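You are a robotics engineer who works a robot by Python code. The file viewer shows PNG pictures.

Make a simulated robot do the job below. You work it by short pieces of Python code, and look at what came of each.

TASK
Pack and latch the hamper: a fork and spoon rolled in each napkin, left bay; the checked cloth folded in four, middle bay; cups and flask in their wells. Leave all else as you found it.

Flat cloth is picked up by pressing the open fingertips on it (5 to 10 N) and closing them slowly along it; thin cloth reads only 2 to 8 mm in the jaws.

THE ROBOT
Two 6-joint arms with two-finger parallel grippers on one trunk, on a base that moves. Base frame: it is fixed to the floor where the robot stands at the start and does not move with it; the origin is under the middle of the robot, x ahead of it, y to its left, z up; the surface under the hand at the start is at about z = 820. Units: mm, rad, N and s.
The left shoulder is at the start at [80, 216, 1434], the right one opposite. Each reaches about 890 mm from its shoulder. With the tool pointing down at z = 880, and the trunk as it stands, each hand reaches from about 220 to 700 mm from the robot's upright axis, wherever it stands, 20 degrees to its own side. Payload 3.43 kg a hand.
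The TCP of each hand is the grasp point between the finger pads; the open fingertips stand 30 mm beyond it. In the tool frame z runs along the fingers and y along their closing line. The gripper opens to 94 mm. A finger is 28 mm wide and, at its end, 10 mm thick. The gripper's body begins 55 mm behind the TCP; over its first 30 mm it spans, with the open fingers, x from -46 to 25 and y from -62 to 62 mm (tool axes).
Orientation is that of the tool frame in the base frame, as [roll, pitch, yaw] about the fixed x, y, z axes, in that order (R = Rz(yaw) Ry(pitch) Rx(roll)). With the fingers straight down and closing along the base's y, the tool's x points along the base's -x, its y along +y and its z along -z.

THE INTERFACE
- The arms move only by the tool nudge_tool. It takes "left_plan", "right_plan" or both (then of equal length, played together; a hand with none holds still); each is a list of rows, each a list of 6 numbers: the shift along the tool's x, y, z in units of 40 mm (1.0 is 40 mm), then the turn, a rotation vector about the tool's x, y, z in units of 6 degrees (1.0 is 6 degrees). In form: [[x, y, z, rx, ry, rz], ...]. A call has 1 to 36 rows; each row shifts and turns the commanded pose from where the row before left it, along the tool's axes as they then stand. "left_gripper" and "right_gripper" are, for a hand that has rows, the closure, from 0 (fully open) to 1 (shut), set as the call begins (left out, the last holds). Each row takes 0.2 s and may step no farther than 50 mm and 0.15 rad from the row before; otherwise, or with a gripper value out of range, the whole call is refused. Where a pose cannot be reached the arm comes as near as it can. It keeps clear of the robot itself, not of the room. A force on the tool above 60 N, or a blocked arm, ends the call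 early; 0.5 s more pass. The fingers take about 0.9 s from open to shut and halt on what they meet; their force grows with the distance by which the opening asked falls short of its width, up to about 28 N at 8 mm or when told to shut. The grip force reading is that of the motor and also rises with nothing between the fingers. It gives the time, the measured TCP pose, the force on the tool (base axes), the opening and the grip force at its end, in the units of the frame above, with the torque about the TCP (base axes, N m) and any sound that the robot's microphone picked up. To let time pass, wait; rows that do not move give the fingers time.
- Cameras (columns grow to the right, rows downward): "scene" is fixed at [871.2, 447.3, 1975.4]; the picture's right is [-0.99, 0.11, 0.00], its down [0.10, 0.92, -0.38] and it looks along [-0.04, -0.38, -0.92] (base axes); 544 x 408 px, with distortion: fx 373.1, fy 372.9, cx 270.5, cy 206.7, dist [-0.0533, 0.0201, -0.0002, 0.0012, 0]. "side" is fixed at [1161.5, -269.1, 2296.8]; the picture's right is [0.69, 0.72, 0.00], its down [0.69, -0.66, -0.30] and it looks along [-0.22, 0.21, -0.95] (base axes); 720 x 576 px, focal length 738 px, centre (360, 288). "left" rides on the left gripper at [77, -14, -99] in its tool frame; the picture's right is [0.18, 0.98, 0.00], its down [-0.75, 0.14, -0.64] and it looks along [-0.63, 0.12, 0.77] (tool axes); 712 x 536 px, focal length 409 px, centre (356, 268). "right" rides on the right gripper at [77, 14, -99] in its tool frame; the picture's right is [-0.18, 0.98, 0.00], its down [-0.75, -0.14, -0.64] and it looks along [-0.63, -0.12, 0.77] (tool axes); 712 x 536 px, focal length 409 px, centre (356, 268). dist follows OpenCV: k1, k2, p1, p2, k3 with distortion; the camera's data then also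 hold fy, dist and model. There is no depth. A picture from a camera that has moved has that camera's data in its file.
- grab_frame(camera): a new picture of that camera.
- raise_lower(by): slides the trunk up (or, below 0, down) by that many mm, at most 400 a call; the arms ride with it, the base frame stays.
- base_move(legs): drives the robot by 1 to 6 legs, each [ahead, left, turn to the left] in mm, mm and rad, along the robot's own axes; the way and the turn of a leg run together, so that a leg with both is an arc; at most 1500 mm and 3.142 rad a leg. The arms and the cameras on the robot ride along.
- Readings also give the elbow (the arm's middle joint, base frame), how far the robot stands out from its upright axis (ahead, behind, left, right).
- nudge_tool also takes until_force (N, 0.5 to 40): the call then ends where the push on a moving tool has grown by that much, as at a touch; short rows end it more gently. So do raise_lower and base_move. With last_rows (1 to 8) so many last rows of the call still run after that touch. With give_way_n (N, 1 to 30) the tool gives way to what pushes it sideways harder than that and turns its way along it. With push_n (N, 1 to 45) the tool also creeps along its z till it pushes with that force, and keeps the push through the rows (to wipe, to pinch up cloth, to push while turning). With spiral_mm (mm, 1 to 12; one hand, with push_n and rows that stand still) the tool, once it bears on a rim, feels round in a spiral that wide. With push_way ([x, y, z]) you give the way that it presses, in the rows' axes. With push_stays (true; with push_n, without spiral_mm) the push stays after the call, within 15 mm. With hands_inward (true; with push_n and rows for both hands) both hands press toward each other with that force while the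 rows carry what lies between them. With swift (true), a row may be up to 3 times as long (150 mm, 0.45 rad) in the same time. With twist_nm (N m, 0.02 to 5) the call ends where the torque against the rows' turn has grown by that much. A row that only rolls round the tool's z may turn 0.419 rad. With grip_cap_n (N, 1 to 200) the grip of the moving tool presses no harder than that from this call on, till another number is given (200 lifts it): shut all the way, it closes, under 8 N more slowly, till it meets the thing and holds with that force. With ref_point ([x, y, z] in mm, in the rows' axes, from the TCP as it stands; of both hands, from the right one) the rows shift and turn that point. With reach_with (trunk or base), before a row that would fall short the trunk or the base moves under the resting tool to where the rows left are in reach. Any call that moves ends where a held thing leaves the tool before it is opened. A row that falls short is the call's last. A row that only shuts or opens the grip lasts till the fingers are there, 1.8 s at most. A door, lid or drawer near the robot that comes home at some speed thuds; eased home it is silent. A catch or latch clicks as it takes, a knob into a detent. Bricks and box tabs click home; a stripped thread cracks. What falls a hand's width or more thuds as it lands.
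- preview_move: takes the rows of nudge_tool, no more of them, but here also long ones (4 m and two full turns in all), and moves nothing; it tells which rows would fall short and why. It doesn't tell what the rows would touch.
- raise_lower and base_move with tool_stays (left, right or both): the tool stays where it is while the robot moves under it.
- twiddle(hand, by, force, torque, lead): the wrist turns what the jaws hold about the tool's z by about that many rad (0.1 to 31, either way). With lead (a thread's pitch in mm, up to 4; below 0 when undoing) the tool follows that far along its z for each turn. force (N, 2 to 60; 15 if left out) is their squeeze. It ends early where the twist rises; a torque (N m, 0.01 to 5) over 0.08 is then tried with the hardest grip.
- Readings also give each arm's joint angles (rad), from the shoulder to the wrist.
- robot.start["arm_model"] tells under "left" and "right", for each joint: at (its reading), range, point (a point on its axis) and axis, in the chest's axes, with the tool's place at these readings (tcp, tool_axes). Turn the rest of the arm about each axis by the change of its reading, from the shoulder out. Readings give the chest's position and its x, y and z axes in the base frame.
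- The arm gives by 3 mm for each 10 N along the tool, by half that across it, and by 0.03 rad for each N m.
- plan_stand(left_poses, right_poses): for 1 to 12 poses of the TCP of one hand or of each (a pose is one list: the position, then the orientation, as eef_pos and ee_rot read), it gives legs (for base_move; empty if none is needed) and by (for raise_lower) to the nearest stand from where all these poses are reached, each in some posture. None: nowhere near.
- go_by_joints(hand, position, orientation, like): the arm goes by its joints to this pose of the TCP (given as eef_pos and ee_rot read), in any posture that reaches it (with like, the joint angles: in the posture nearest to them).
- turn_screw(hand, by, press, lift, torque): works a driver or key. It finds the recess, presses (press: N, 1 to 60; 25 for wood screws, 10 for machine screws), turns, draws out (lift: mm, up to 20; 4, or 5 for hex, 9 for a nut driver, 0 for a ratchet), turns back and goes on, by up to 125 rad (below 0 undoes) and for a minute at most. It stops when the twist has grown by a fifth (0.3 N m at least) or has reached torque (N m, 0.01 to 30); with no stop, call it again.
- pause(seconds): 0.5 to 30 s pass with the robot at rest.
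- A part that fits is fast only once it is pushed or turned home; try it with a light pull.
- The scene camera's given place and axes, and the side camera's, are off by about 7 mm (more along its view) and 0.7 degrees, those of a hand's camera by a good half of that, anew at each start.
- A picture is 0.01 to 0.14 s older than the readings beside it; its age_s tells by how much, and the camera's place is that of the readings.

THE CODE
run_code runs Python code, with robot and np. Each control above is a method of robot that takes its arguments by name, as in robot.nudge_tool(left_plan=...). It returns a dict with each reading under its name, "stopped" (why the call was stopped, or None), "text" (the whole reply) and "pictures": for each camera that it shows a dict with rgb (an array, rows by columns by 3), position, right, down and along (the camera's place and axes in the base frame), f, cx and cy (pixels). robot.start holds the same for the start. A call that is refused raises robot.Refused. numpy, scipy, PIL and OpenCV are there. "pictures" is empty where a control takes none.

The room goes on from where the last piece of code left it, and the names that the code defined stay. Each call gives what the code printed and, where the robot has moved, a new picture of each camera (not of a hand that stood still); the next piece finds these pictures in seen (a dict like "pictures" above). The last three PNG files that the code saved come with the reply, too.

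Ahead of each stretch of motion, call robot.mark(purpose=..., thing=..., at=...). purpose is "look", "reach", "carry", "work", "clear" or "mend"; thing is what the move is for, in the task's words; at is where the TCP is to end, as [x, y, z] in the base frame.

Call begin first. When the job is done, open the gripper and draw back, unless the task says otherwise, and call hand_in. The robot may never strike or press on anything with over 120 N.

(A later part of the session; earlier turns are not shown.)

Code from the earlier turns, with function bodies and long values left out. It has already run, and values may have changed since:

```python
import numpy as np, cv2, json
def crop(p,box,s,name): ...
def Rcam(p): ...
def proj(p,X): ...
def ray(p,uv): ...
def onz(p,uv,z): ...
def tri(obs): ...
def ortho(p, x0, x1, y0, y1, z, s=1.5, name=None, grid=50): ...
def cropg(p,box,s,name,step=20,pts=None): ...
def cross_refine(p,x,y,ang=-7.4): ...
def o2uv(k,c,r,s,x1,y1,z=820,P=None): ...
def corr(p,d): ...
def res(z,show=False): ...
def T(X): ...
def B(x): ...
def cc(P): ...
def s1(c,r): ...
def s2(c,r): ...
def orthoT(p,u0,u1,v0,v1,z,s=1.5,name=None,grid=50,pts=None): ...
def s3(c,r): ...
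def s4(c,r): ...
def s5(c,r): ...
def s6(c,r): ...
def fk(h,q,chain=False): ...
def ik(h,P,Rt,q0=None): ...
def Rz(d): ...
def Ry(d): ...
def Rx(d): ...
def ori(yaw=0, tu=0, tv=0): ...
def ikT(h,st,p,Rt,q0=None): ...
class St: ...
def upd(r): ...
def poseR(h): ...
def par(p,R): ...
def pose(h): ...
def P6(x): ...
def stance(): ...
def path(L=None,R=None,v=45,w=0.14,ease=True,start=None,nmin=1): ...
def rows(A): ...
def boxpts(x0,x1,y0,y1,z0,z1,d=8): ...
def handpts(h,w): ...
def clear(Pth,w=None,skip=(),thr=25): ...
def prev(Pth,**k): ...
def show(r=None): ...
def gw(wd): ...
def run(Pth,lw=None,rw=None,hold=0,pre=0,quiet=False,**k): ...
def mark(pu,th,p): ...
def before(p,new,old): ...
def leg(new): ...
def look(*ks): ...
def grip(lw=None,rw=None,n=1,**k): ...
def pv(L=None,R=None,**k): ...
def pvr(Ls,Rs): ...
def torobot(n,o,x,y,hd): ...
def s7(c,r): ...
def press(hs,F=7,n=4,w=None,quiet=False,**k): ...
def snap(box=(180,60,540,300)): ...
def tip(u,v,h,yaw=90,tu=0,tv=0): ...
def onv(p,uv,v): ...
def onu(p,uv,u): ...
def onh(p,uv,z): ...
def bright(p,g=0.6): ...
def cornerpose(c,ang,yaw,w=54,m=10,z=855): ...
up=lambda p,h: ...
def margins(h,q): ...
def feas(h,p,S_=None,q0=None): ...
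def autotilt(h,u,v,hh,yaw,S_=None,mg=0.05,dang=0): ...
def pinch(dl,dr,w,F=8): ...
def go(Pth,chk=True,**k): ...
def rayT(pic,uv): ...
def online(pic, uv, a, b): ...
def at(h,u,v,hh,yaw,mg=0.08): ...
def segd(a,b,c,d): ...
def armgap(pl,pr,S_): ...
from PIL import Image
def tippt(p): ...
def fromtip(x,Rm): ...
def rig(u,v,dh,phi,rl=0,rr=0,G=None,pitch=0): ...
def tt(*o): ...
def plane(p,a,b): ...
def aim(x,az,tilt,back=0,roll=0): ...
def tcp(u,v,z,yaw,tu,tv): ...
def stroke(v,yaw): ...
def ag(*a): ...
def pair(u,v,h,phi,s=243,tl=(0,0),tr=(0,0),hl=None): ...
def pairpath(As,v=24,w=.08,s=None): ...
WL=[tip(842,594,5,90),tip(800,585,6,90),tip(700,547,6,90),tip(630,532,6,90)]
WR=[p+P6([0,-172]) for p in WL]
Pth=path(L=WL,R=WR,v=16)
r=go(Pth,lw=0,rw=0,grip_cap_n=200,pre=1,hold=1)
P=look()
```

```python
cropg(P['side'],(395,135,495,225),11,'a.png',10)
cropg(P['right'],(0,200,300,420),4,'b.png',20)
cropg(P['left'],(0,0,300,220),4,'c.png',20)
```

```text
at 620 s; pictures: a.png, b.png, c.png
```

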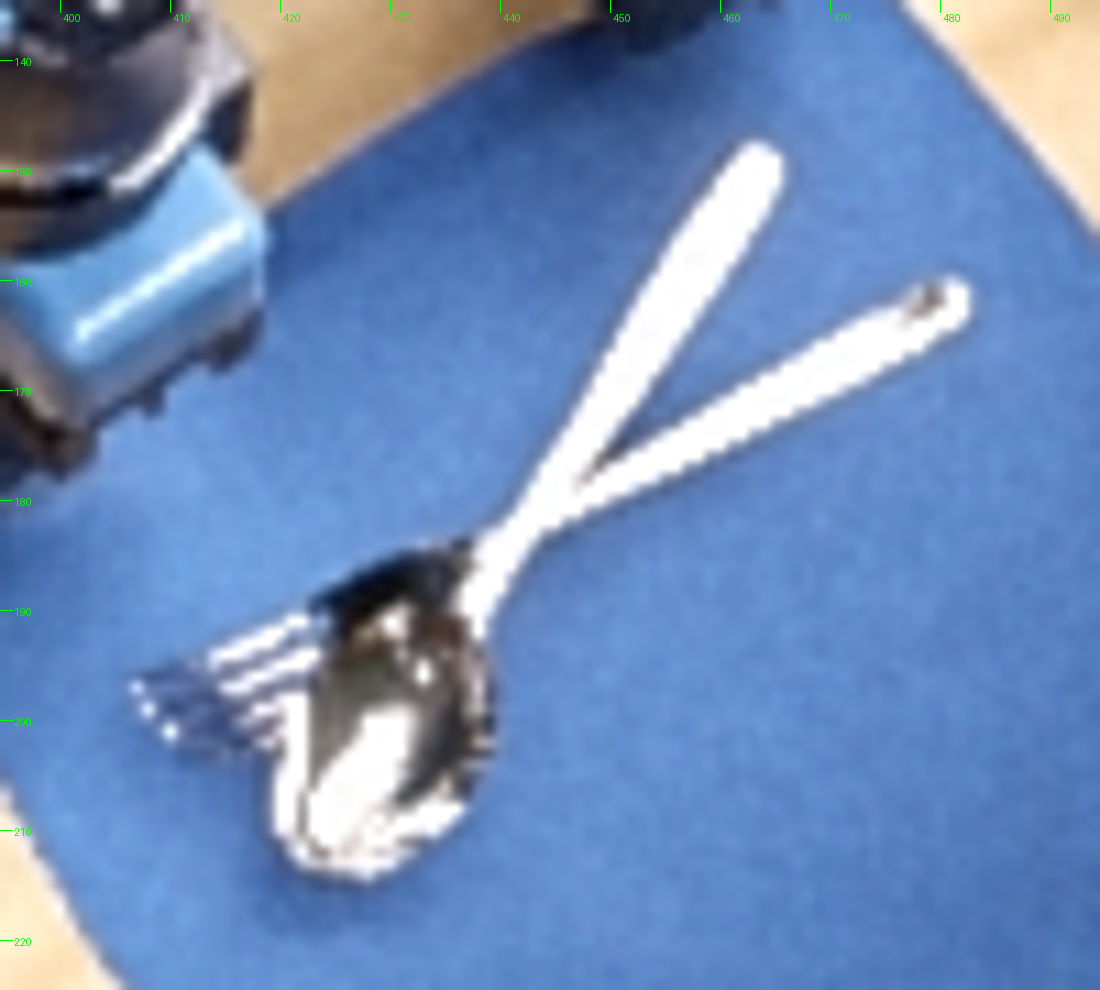

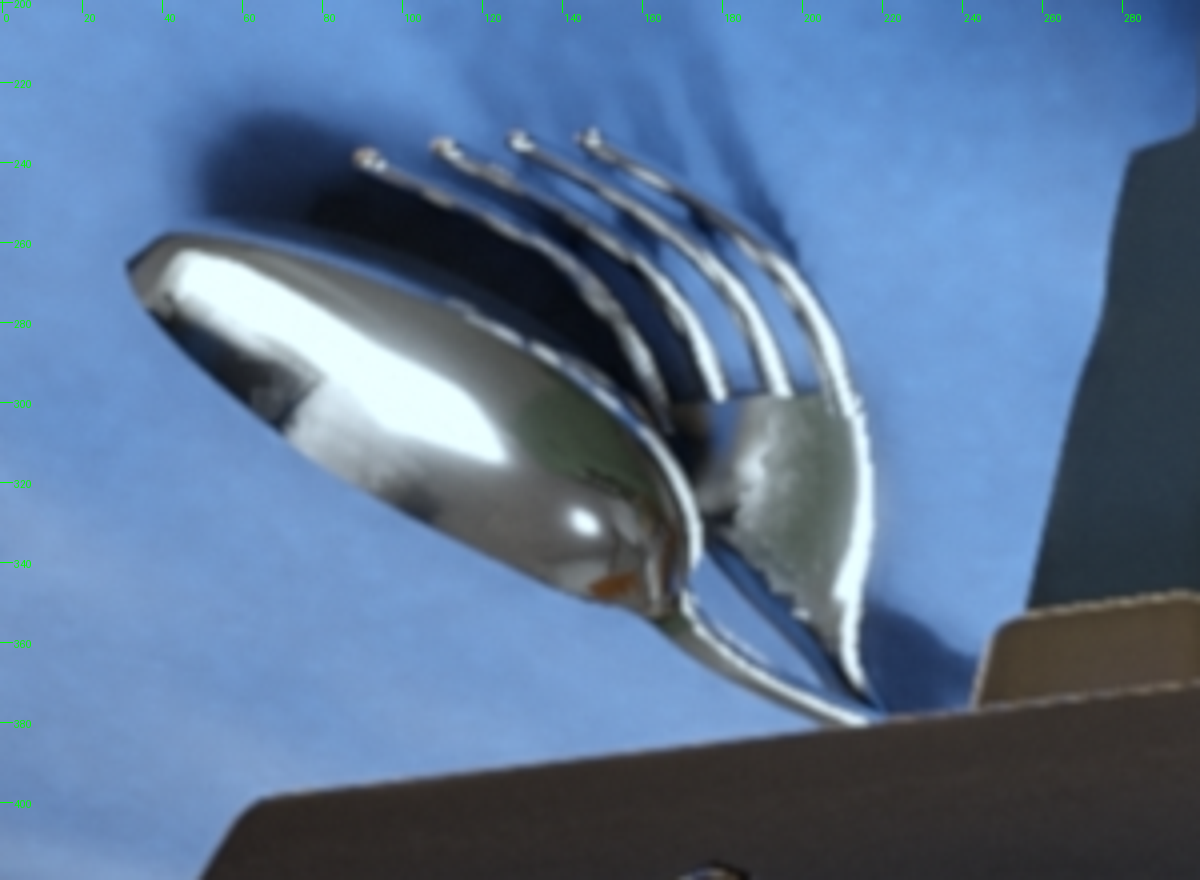

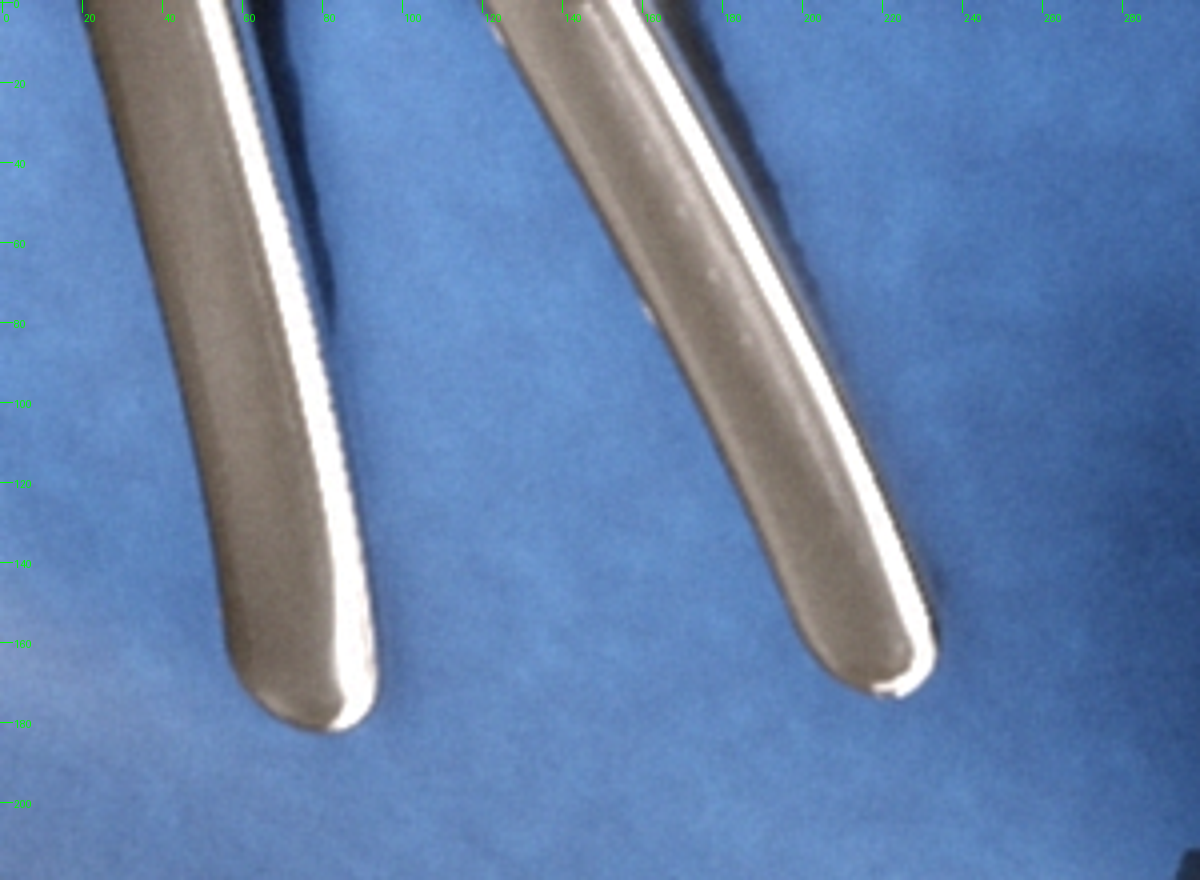

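```python
L_,R_,Ss,Sc=P['left'],P['right'],P['side'],P['scene']
print('sp tip',tt((R_,(36,262)),(Ss,(422.5,212.5))))
print('sp neck',tt((R_,(170,355)),(Ss,(437,190.5))))
print('sp end',tt((L_,(222,171)),(Ss,(464.5,148))))
print('fk end',tt((L_,(80,180)),(Ss,(482.3,161.5))))
print('tine near',tt((R_,(147,234)),(Ss,(407,197))))
print('tine 3',tt((R_,(110,236)),(Ss,(410,201))))
print('sp handle pts',[np.round(onh(L_,uv,z),1) for uv,z in(((140,0),832),((178,70),829),((215,160),826))])
print('fk handle pts',[np.round(onh(L_,uv,z),1) for uv,z in(((40,0),831),((62,90),828),((76,165),826))])
```

```text
sp tip (array([744.3, 349.9, 838.8]), array([0., 0.]))
sp neck (array([721.6, 406.9, 839.3]), array([0.4, 0.4]))
sp end (array([672.9, 522.8, 829.7]), array([0.1, 0.1]))
fk end (array([720.5, 536.6, 825.1]), array([0.8, 0.8]))
tine near (array([696.9, 343.9, 842.4]), array([0.1, 0.1]))
tine 3 (array([708.6, 342.6, 843.2]), array([0.5, 0.5]))
sp handle pts [array([691. , 479.5, 832. ]), array([684.4, 495. , 829. ]), array([676. , 521.5, 826. ])]
fk handle pts [array([715.2, 484.2, 831. ]), array([717.3, 506.8, 828. ]), array([720.1, 531.5, 826. ])]
at 620 s; pictures: none, as the robot has not moved
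```

```python
pr_=pose('right'); tr=tippt(pr_)
WR=[tip(tr[0],tr[1],5,90,0,6),tip(tr[0],tr[1],6,90,0,12),tip(tr[0],tr[1],6,90,0,14)]
WL=[tip(631,532,22,90),tip(660,516,34,102),tip(680.5,505,24,112.3)]
Pth=path(L=WL,R=WR,v=24); print(clear(Pth,w={'left':20},skip=('table',)))
for pl in (tip(680.5,505,1.5,112.3),tip(700,512,25,99),tip(719,519,7,85.6)):
    print(clear({'left':np.array([pl]),'right':np.array([WR[-1]])},w={'left':20},skip=('table',)), ag(pl,WR[-1],stance()))
```

```text
{('left', 'finger', 'radiator'): (18, 0), 'hands': (22, 0)}
{} (179.0, 0.0, 0.0, 0.36, 0.58, -0.76, 1.73)
{} (184.0, 0.0, 0.0, 0.29, 0.58, -0.76, 1.49)
{} (182.0, 0.0, 0.0, 0.36, 0.58, -0.76, 1.25)
at 620 s; pictures: none, as the robot has not moved
```

```python
Pth=path(L=WL,v=24); print(clear(Pth,w={'left':20},skip=('table','radiator')))
res=[clear({'left':np.array([pl])},w={'left':20},skip=('table','radiator')) for pl in (tip(680.5,505,1.5,112.3),tip(700,512,25,99),tip(719,519,7,85.6))]; print(res)
if all(x.get('hands',(99,))[0]>=14 for x in res+[clear(Pth,w={'left':20})]):
    mark('mend','spoon on napkin 2',tip(680.5,505,1.5))
    r=go(Pth,lw=20,pre=2)
    P=look()
    orthoT(P['left'],640,760,420,560,828,7,'a.png',10)
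    orthoT(P['side'],580,900,280,620,826,3,'b.png',20)
```

```text
{'hands': (16, 2)}
[{'hands': (32, 0)}, {'hands': (32, 0)}, {'hands': (36, 0)}]
left [681.1 504.7 874.9 112.7  -0.1  -0.2] w 20.2 g 0.0 F [-0.3 -1.6  0.9] q [-0.12 -0.03  1.74  0.   -1.72  1.73]
right [631.9 359.6 854.7  90.1  -0.3  -0.2] w 2.2 g 27.5 F [0.9 2.3 0.3] q [-0.83  0.03  1.61  0.   -1.65 -0.4 ]
stance [ 342.5  195.4   20.  1433.7] stopped None []
at 623 s; pictures: scene, left, side, a.png, b.png
```

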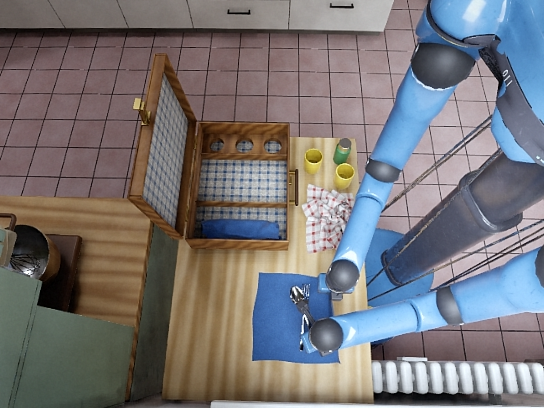

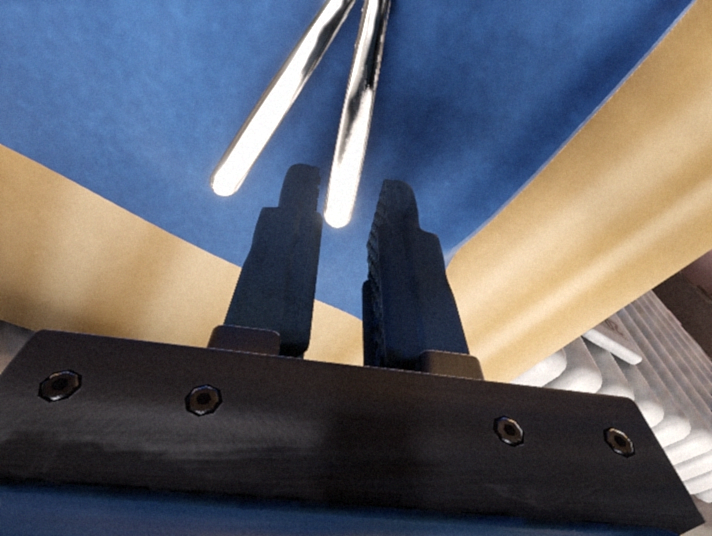

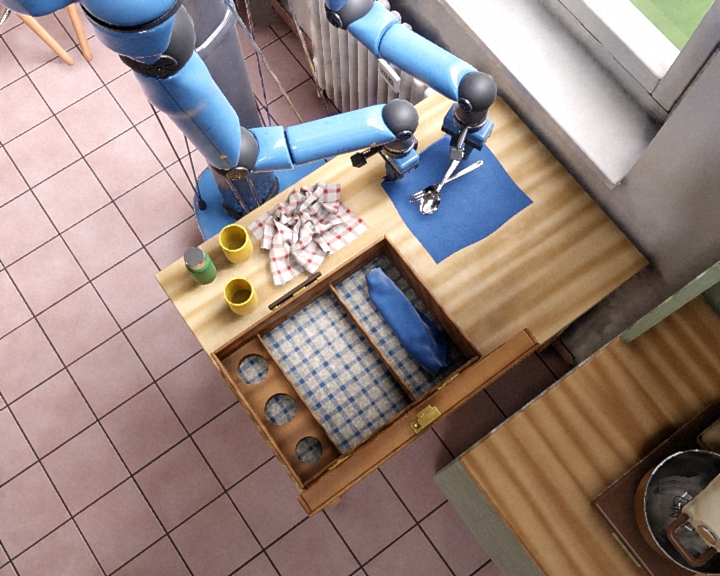

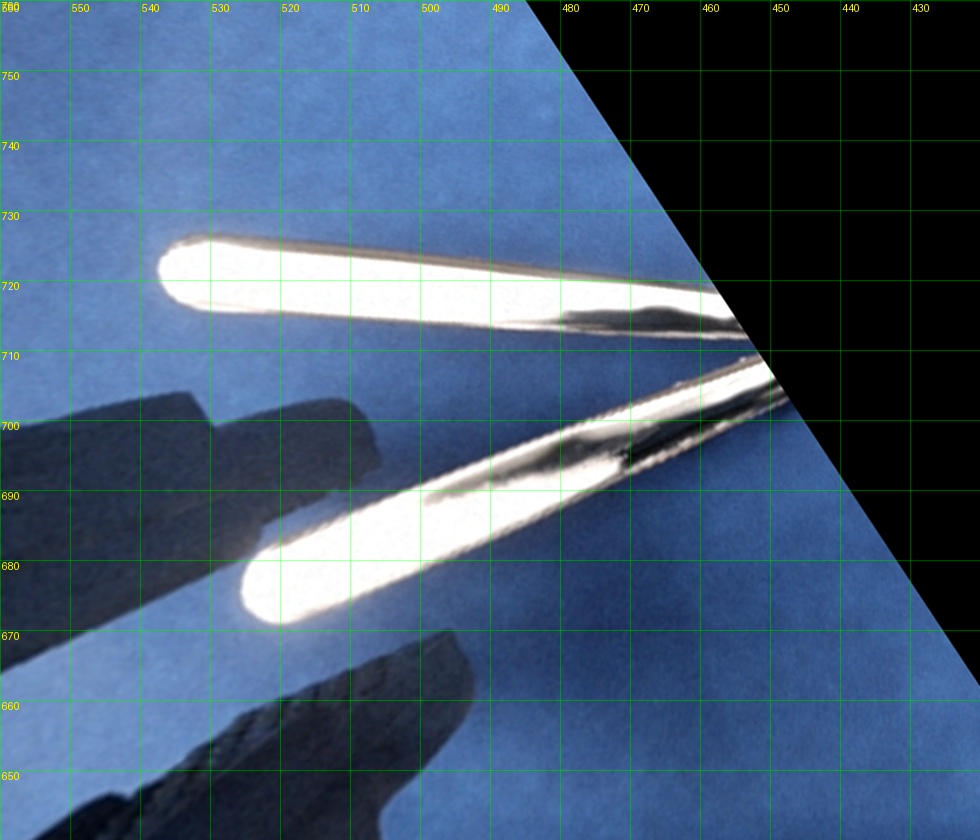

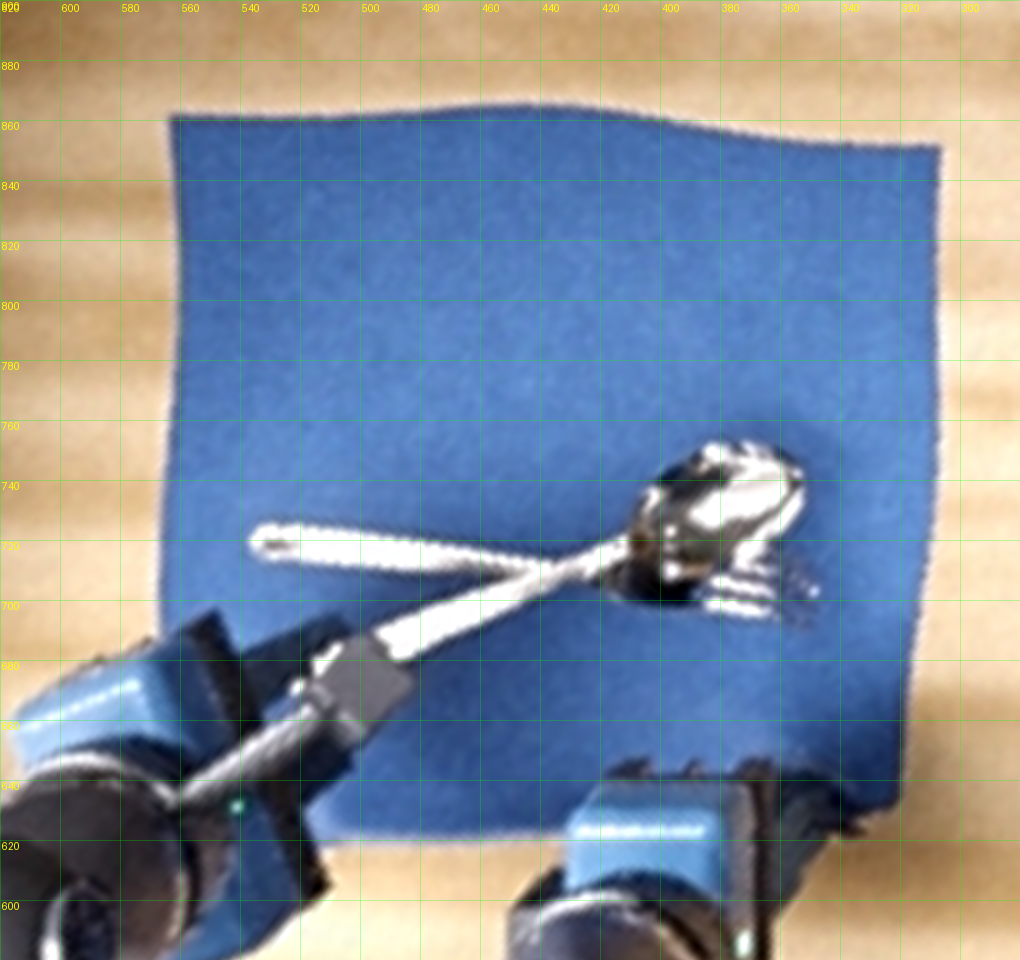

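```python
r=go(path(L=[tip(681.8,504.5,2,112.5)],v=16),quiet=True)
r=grip(lw=0,n=3,grip_cap_n=200)
pg=pose('left')
r=run(path(L=[pg+P6([0,0,20])],v=10),hold=1)
P=look()
cropg(P['side'],(395,125,495,225),10,'a.png',10)
```

```text
left [681.5 504.8 853.3 112.5   0.3   0.3] w 10.4 g 27.6 F [-0.5 -1.8  1.8] q [-0.12 -0.03  1.68 -0.   -1.64  1.73]
right [631.9 359.5 854.7  90.1  -0.3  -0.2] w 2.2 g 28.5 F [0.9 2.3 0.2] q [-0.83  0.03  1.61  0.   -1.65 -0.4 ]
stance [ 342.5  195.4   20.  1433.7] stopped None []
left [681.  505.  869.3 112.5   0.3   0.3] w 0.0 g 21.5 F [-0.1 -1.9 -0.1] q [-0.12 -0.03  1.73 -0.   -1.69  1.73]
right [631.8 359.5 854.7  90.1  -0.3  -0.2] w 2.2 g 28.0 F [1.  2.2 0.3] q [-0.83  0.03  1.61  0.   -1.65 -0.4 ]
stance [ 342.3  195.3   20.  1433.7] stopped stopped in row 3 (left hand): the held thing left the tool; the commanded pose is now the measured one []
at 626 s; pictures: scene, left, side, a.png
```

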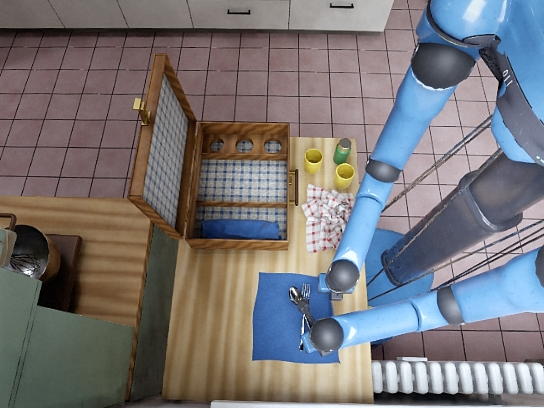

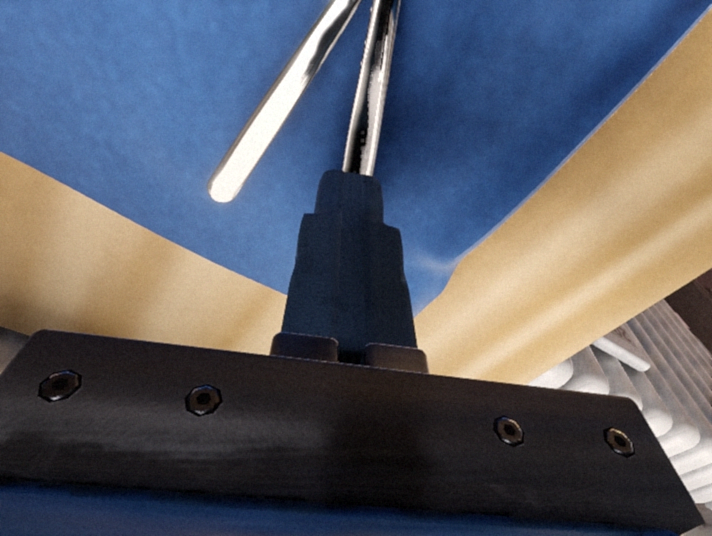

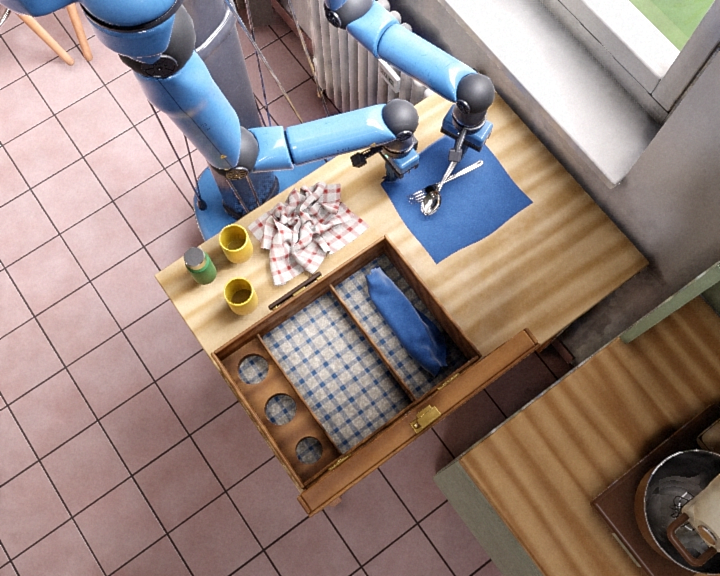

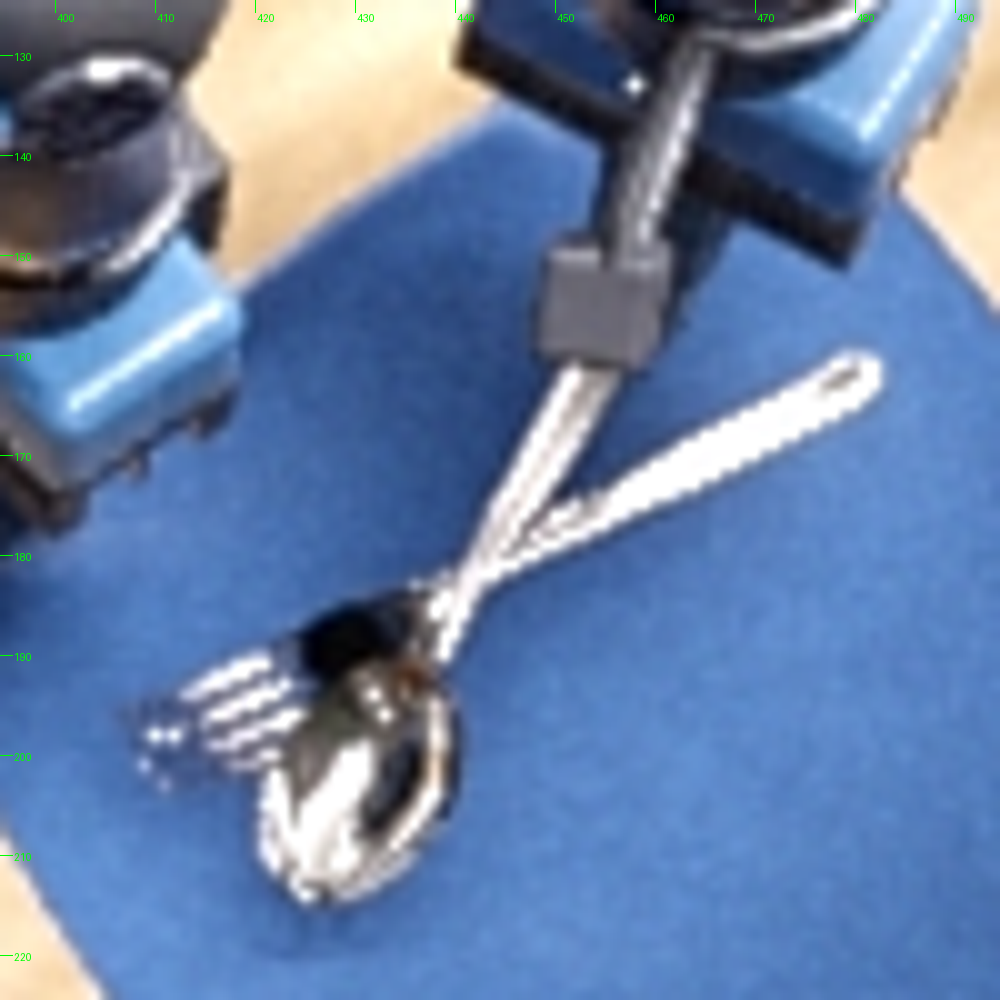

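```python
orthoT(P['left'],660,760,420,560,833,7,'a.png',10)
orthoT(P['side'],660,780,330,560,836,5,'b.png',10)
Image.fromarray(P['right']['rgb'][200:420,0:300]).resize((1200,880),Image.LANCZOS).save('c.png')
pl=tip(711,437,4,90)
for tv in(0,8,14,20):
    prr=tip(tr[0],tr[1],3.5+tv*.2,90,0,tv)
    print(tv,clear({'left':np.array([pl,up(pl,22)]),'right':np.array([prr,prr])},w={'left':32},skip=('table','radiator')), ag(pl,prr,stance()))
```

```text
0 {'hands': (3, 1)} (74.0, 0.0, 0.0, 0.36, 0.36, -0.83, 1.54)
8 {'hands': (13, 0)} (105.0, 0.0, 0.0, 0.36, 0.48, -0.79, 1.54)
14 {'hands': (13, 0)} (127.0, 0.0, 0.0, 0.36, 0.58, -0.76, 1.54)
20 {'hands': (13, 0)} (147.0, 0.0, 0.0, 0.36, 0.69, -0.73, 1.54)
at 626 s; pictures: a.png, b.png, c.png
```

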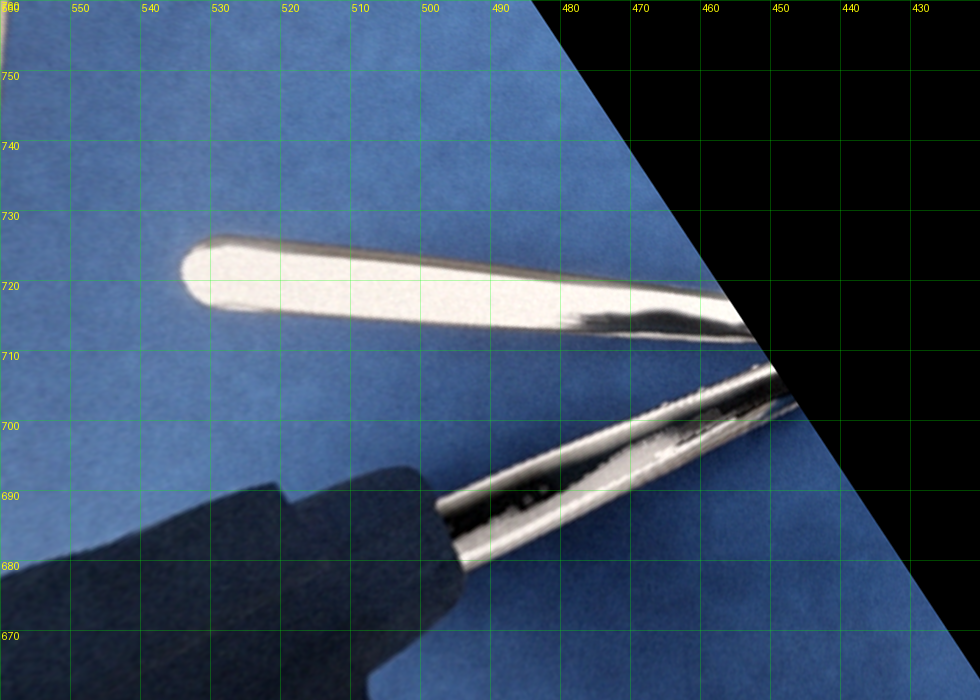

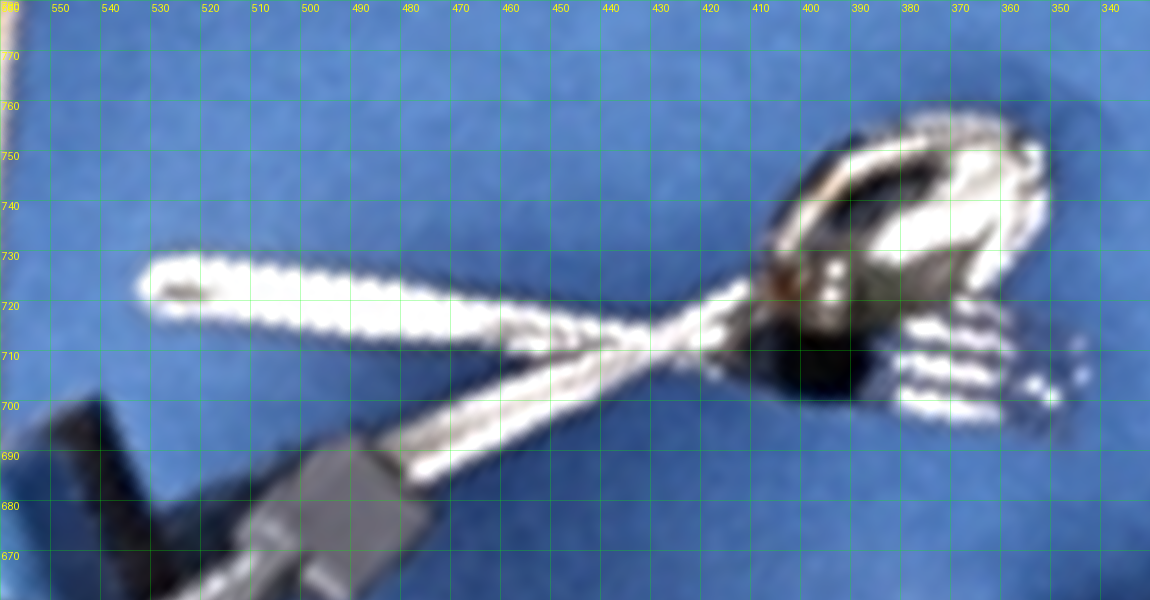

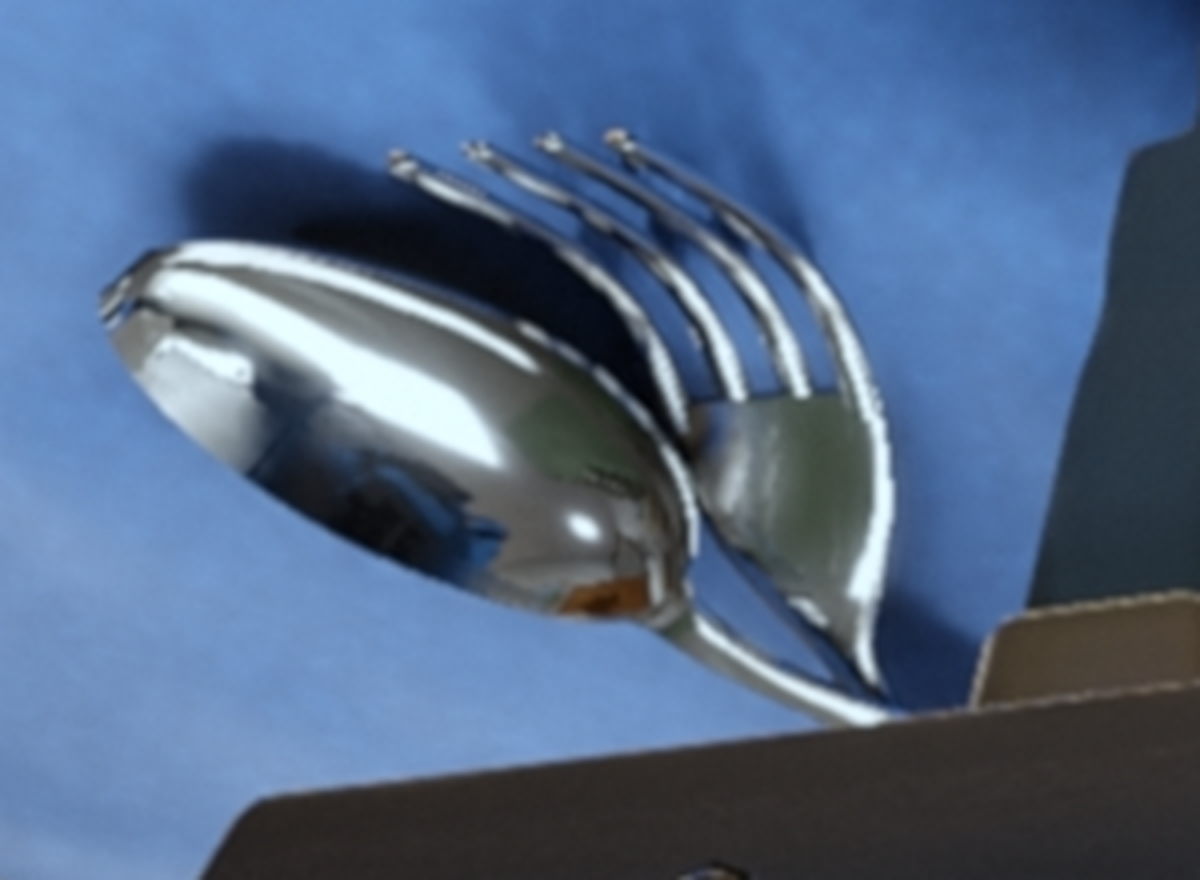

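```python
tr=tippt(pose('right'))
WR=[tip(tr[0],tr[1],5.5,90,3,9),tip(tr[0],tr[1],6.5,90,5,15),tip(tr[0],tr[1],6.5,90,5,15),tip(tr[0],tr[1],6.5,90,5,15)]
WL=[tip(690,492,34,106),tip(708,450,38,94),tip(711,435,26,91),tip(711,434,5,91)]
Pth=path(L=WL,R=WR,v=24); print(clear(Pth,w={'left':32},skip=('table','radiator')), min(ag(a,b,stance())[0] for a,b in zip(Pth['left'],Pth['right'])))
mark('mend','fork and spoon on napkin 2',WL[-1])
r=go(Pth,lw=32)
P=look()
orthoT(P['left'],670,760,350,480,836,7,'a.png',10)
```

```text
{'hands': (24, 7)} 128.0
left [711.5 434.3 856.1  91.3  -0.1   0.2] w 32.0 g 0.1 F [-0.6 -1.3  1.7] q [-0.32  0.03  1.62 -0.   -1.65  1.57]
right [629.6 351.7 856.5  90.    4.9  15. ] w 2.2 g 27.7 F [-0.9  1.2  0.8] q [-0.81 -0.14  1.78  0.03 -1.36 -0.43]
stance [ 342.3  195.5   20.  1433.7] stopped None []
at 628 s; pictures: scene, right, left, side, a.png
```

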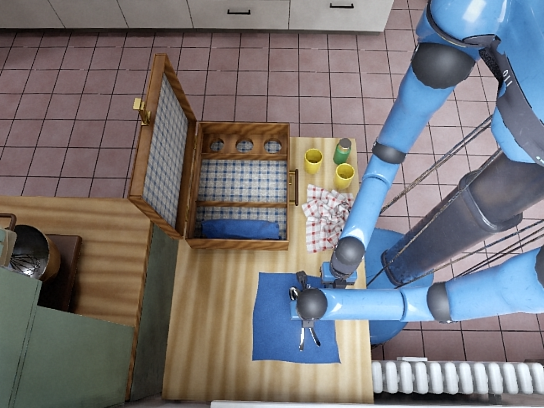

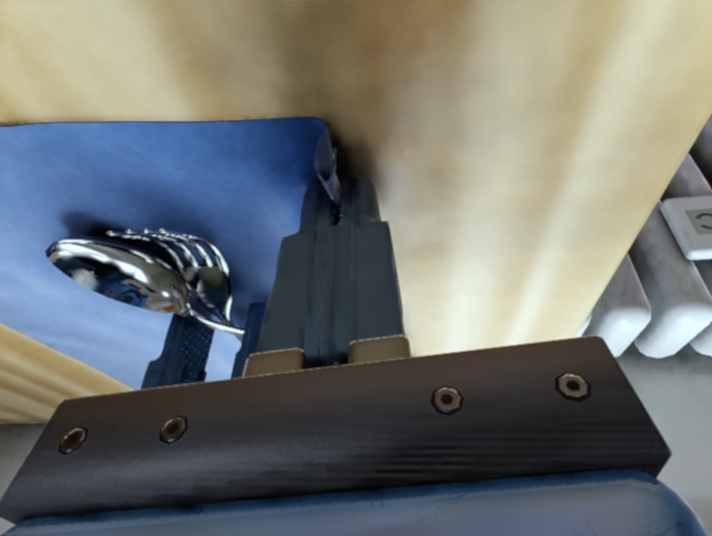

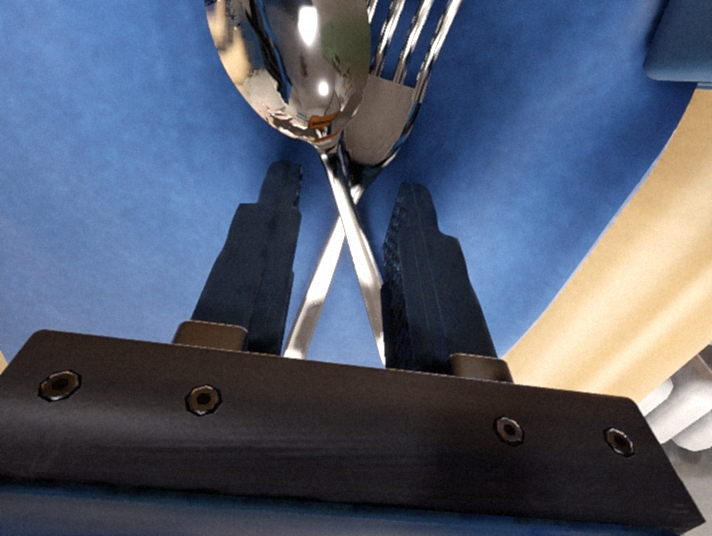

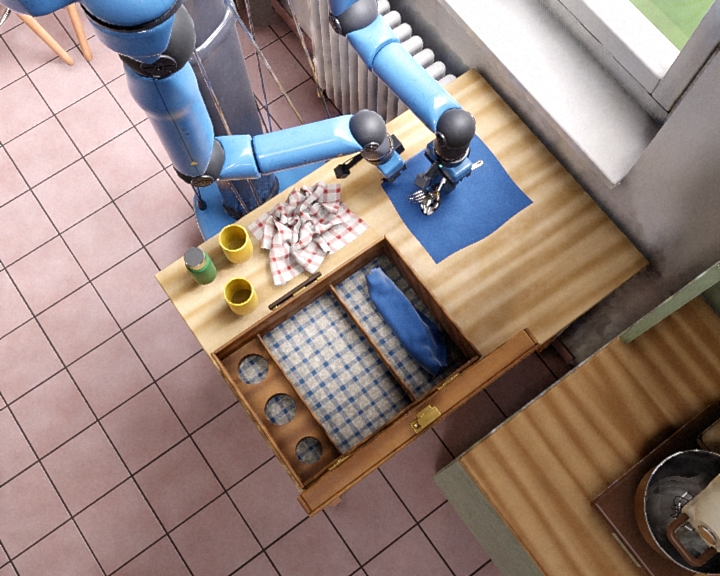

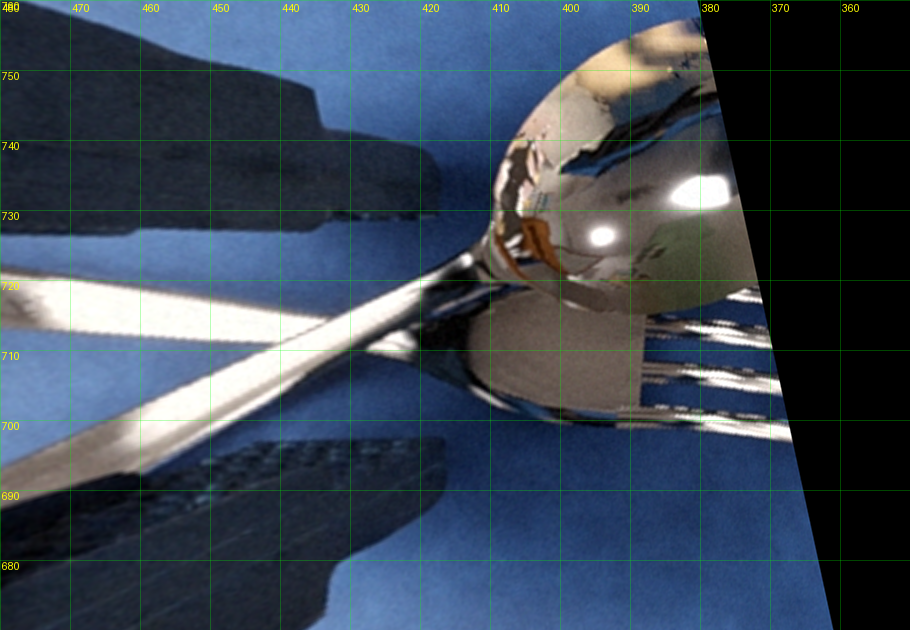

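```python
r=grip(lw=0,n=8,grip_cap_n=7.5)
P=look()
orthoT(P['side'],640,780,320,570,836,4.4,'a.png',10)
```

```text
left [710.7 433.7 856.3  91.2  -0.2   0.1] w 8.6 g 16.1 F [-1.  -0.2  0.4] q [-0.33  0.03  1.62 -0.   -1.66  1.57]
right [629.6 351.6 856.5  90.    4.9  15. ] w 2.2 g 28.3 F [-0.9  1.2  0.7] q [-0.81 -0.14  1.78  0.03 -1.36 -0.43]
stance [ 342.4  195.4   20.  1433.7] stopped None []
at 631 s; pictures: scene, left, side, a.png
```

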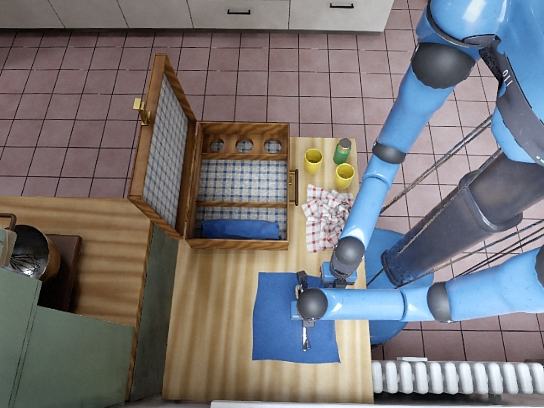

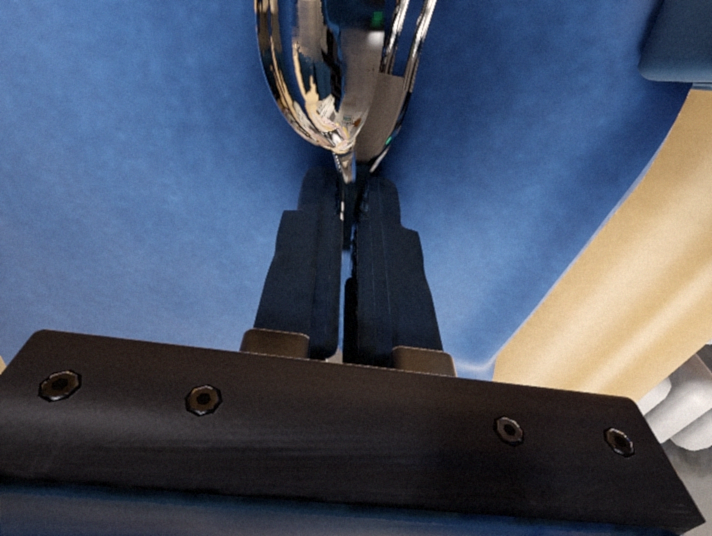

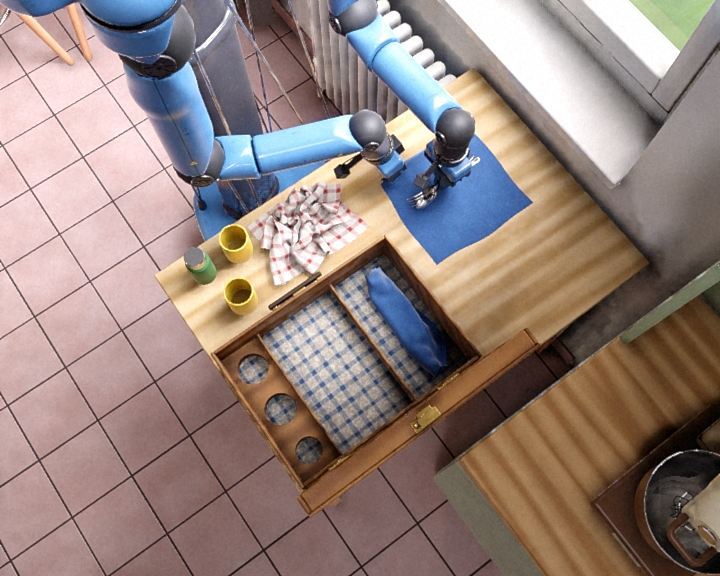

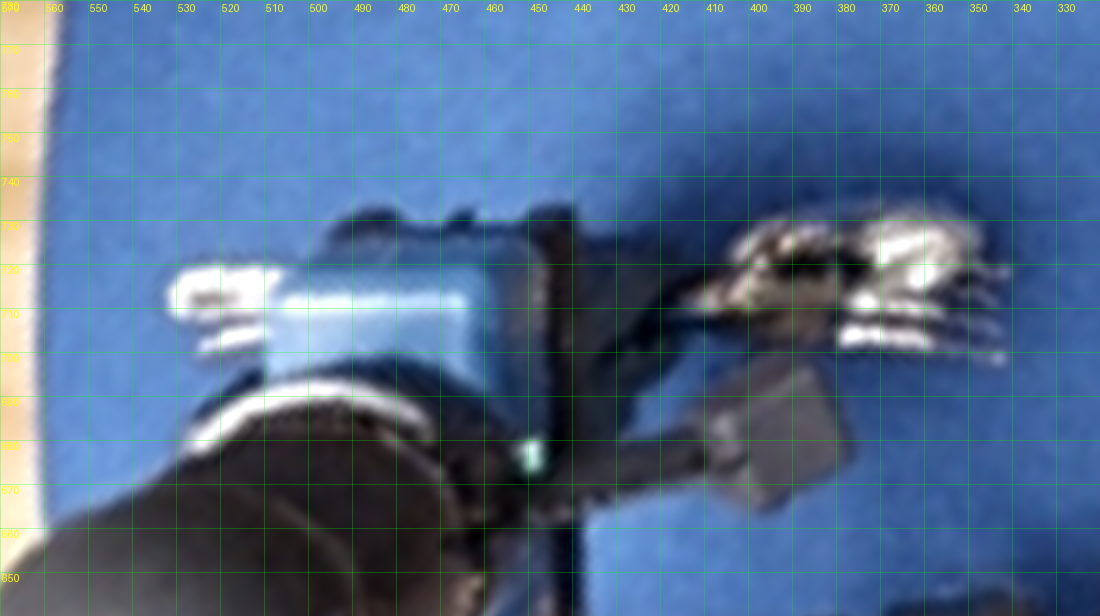

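```python
r=grip(lw=17,n=2,grip_cap_n=200)
tr=tippt(pose('right'))
WL=[tip(711,435,32,91),tip(690,490,40,90),tip(640,530,32,90),tip(624,532,20,90)]
WR=[tip(tr[0],tr[1],6.5,90,5,15),tip(tr[0],tr[1],6,90,4,11),tip(tr[0],tr[1],5,90,1,3),tip(tr[0],tr[1],4,90,0,0)]
Pth=path(L=WL,R=WR,v=30); print(clear(Pth,w={'left':17},skip=('table','radiator')), min(ag(a,b,stance())[0] for a,b in zip(Pth['left'],Pth['right'])))
mark('reach','near edge of napkin 2',WL[-1])
r=go(Pth)
P=look()
orthoT(P['side'],580,900,280,620,826,3,'a.png',20)
orthoT(P['left'],580,740,470,600,823,6,'b.png',10)
```

```text
left [710.8 433.8 856.   91.2  -0.2   0.1] w 16.6 g 0.1 F [-0.8 -0.4  0.4] q [-0.33  0.03  1.62 -0.   -1.65  1.57]
right [629.6 351.6 856.6  90.    4.9  15. ] w 2.2 g 28.1 F [-0.9  1.1  0.6] q [-0.81 -0.14  1.78  0.03 -1.36 -0.43]
stance [ 342.4  195.3   20.  1433.7] stopped None []
{'hands': (21, 2)} 128.0
left [624.6 532.  870.6  90.    0.4  -0. ] w 16.6 g 0.0 F [-0.  -1.3  0.8] q [ 0.02 -0.16  1.86  0.   -1.7   1.21]
right [631.7 359.6 854.5  90.1  -0.   -0. ] w 2.2 g 28.2 F [-0.8  1.8  0. ] q [-0.83  0.03  1.61  0.   -1.65 -0.39]
stance [ 342.6  195.4   19.9 1433.7] stopped None []
at 634 s; pictures: scene, right, left, side, a.png, b.png
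```

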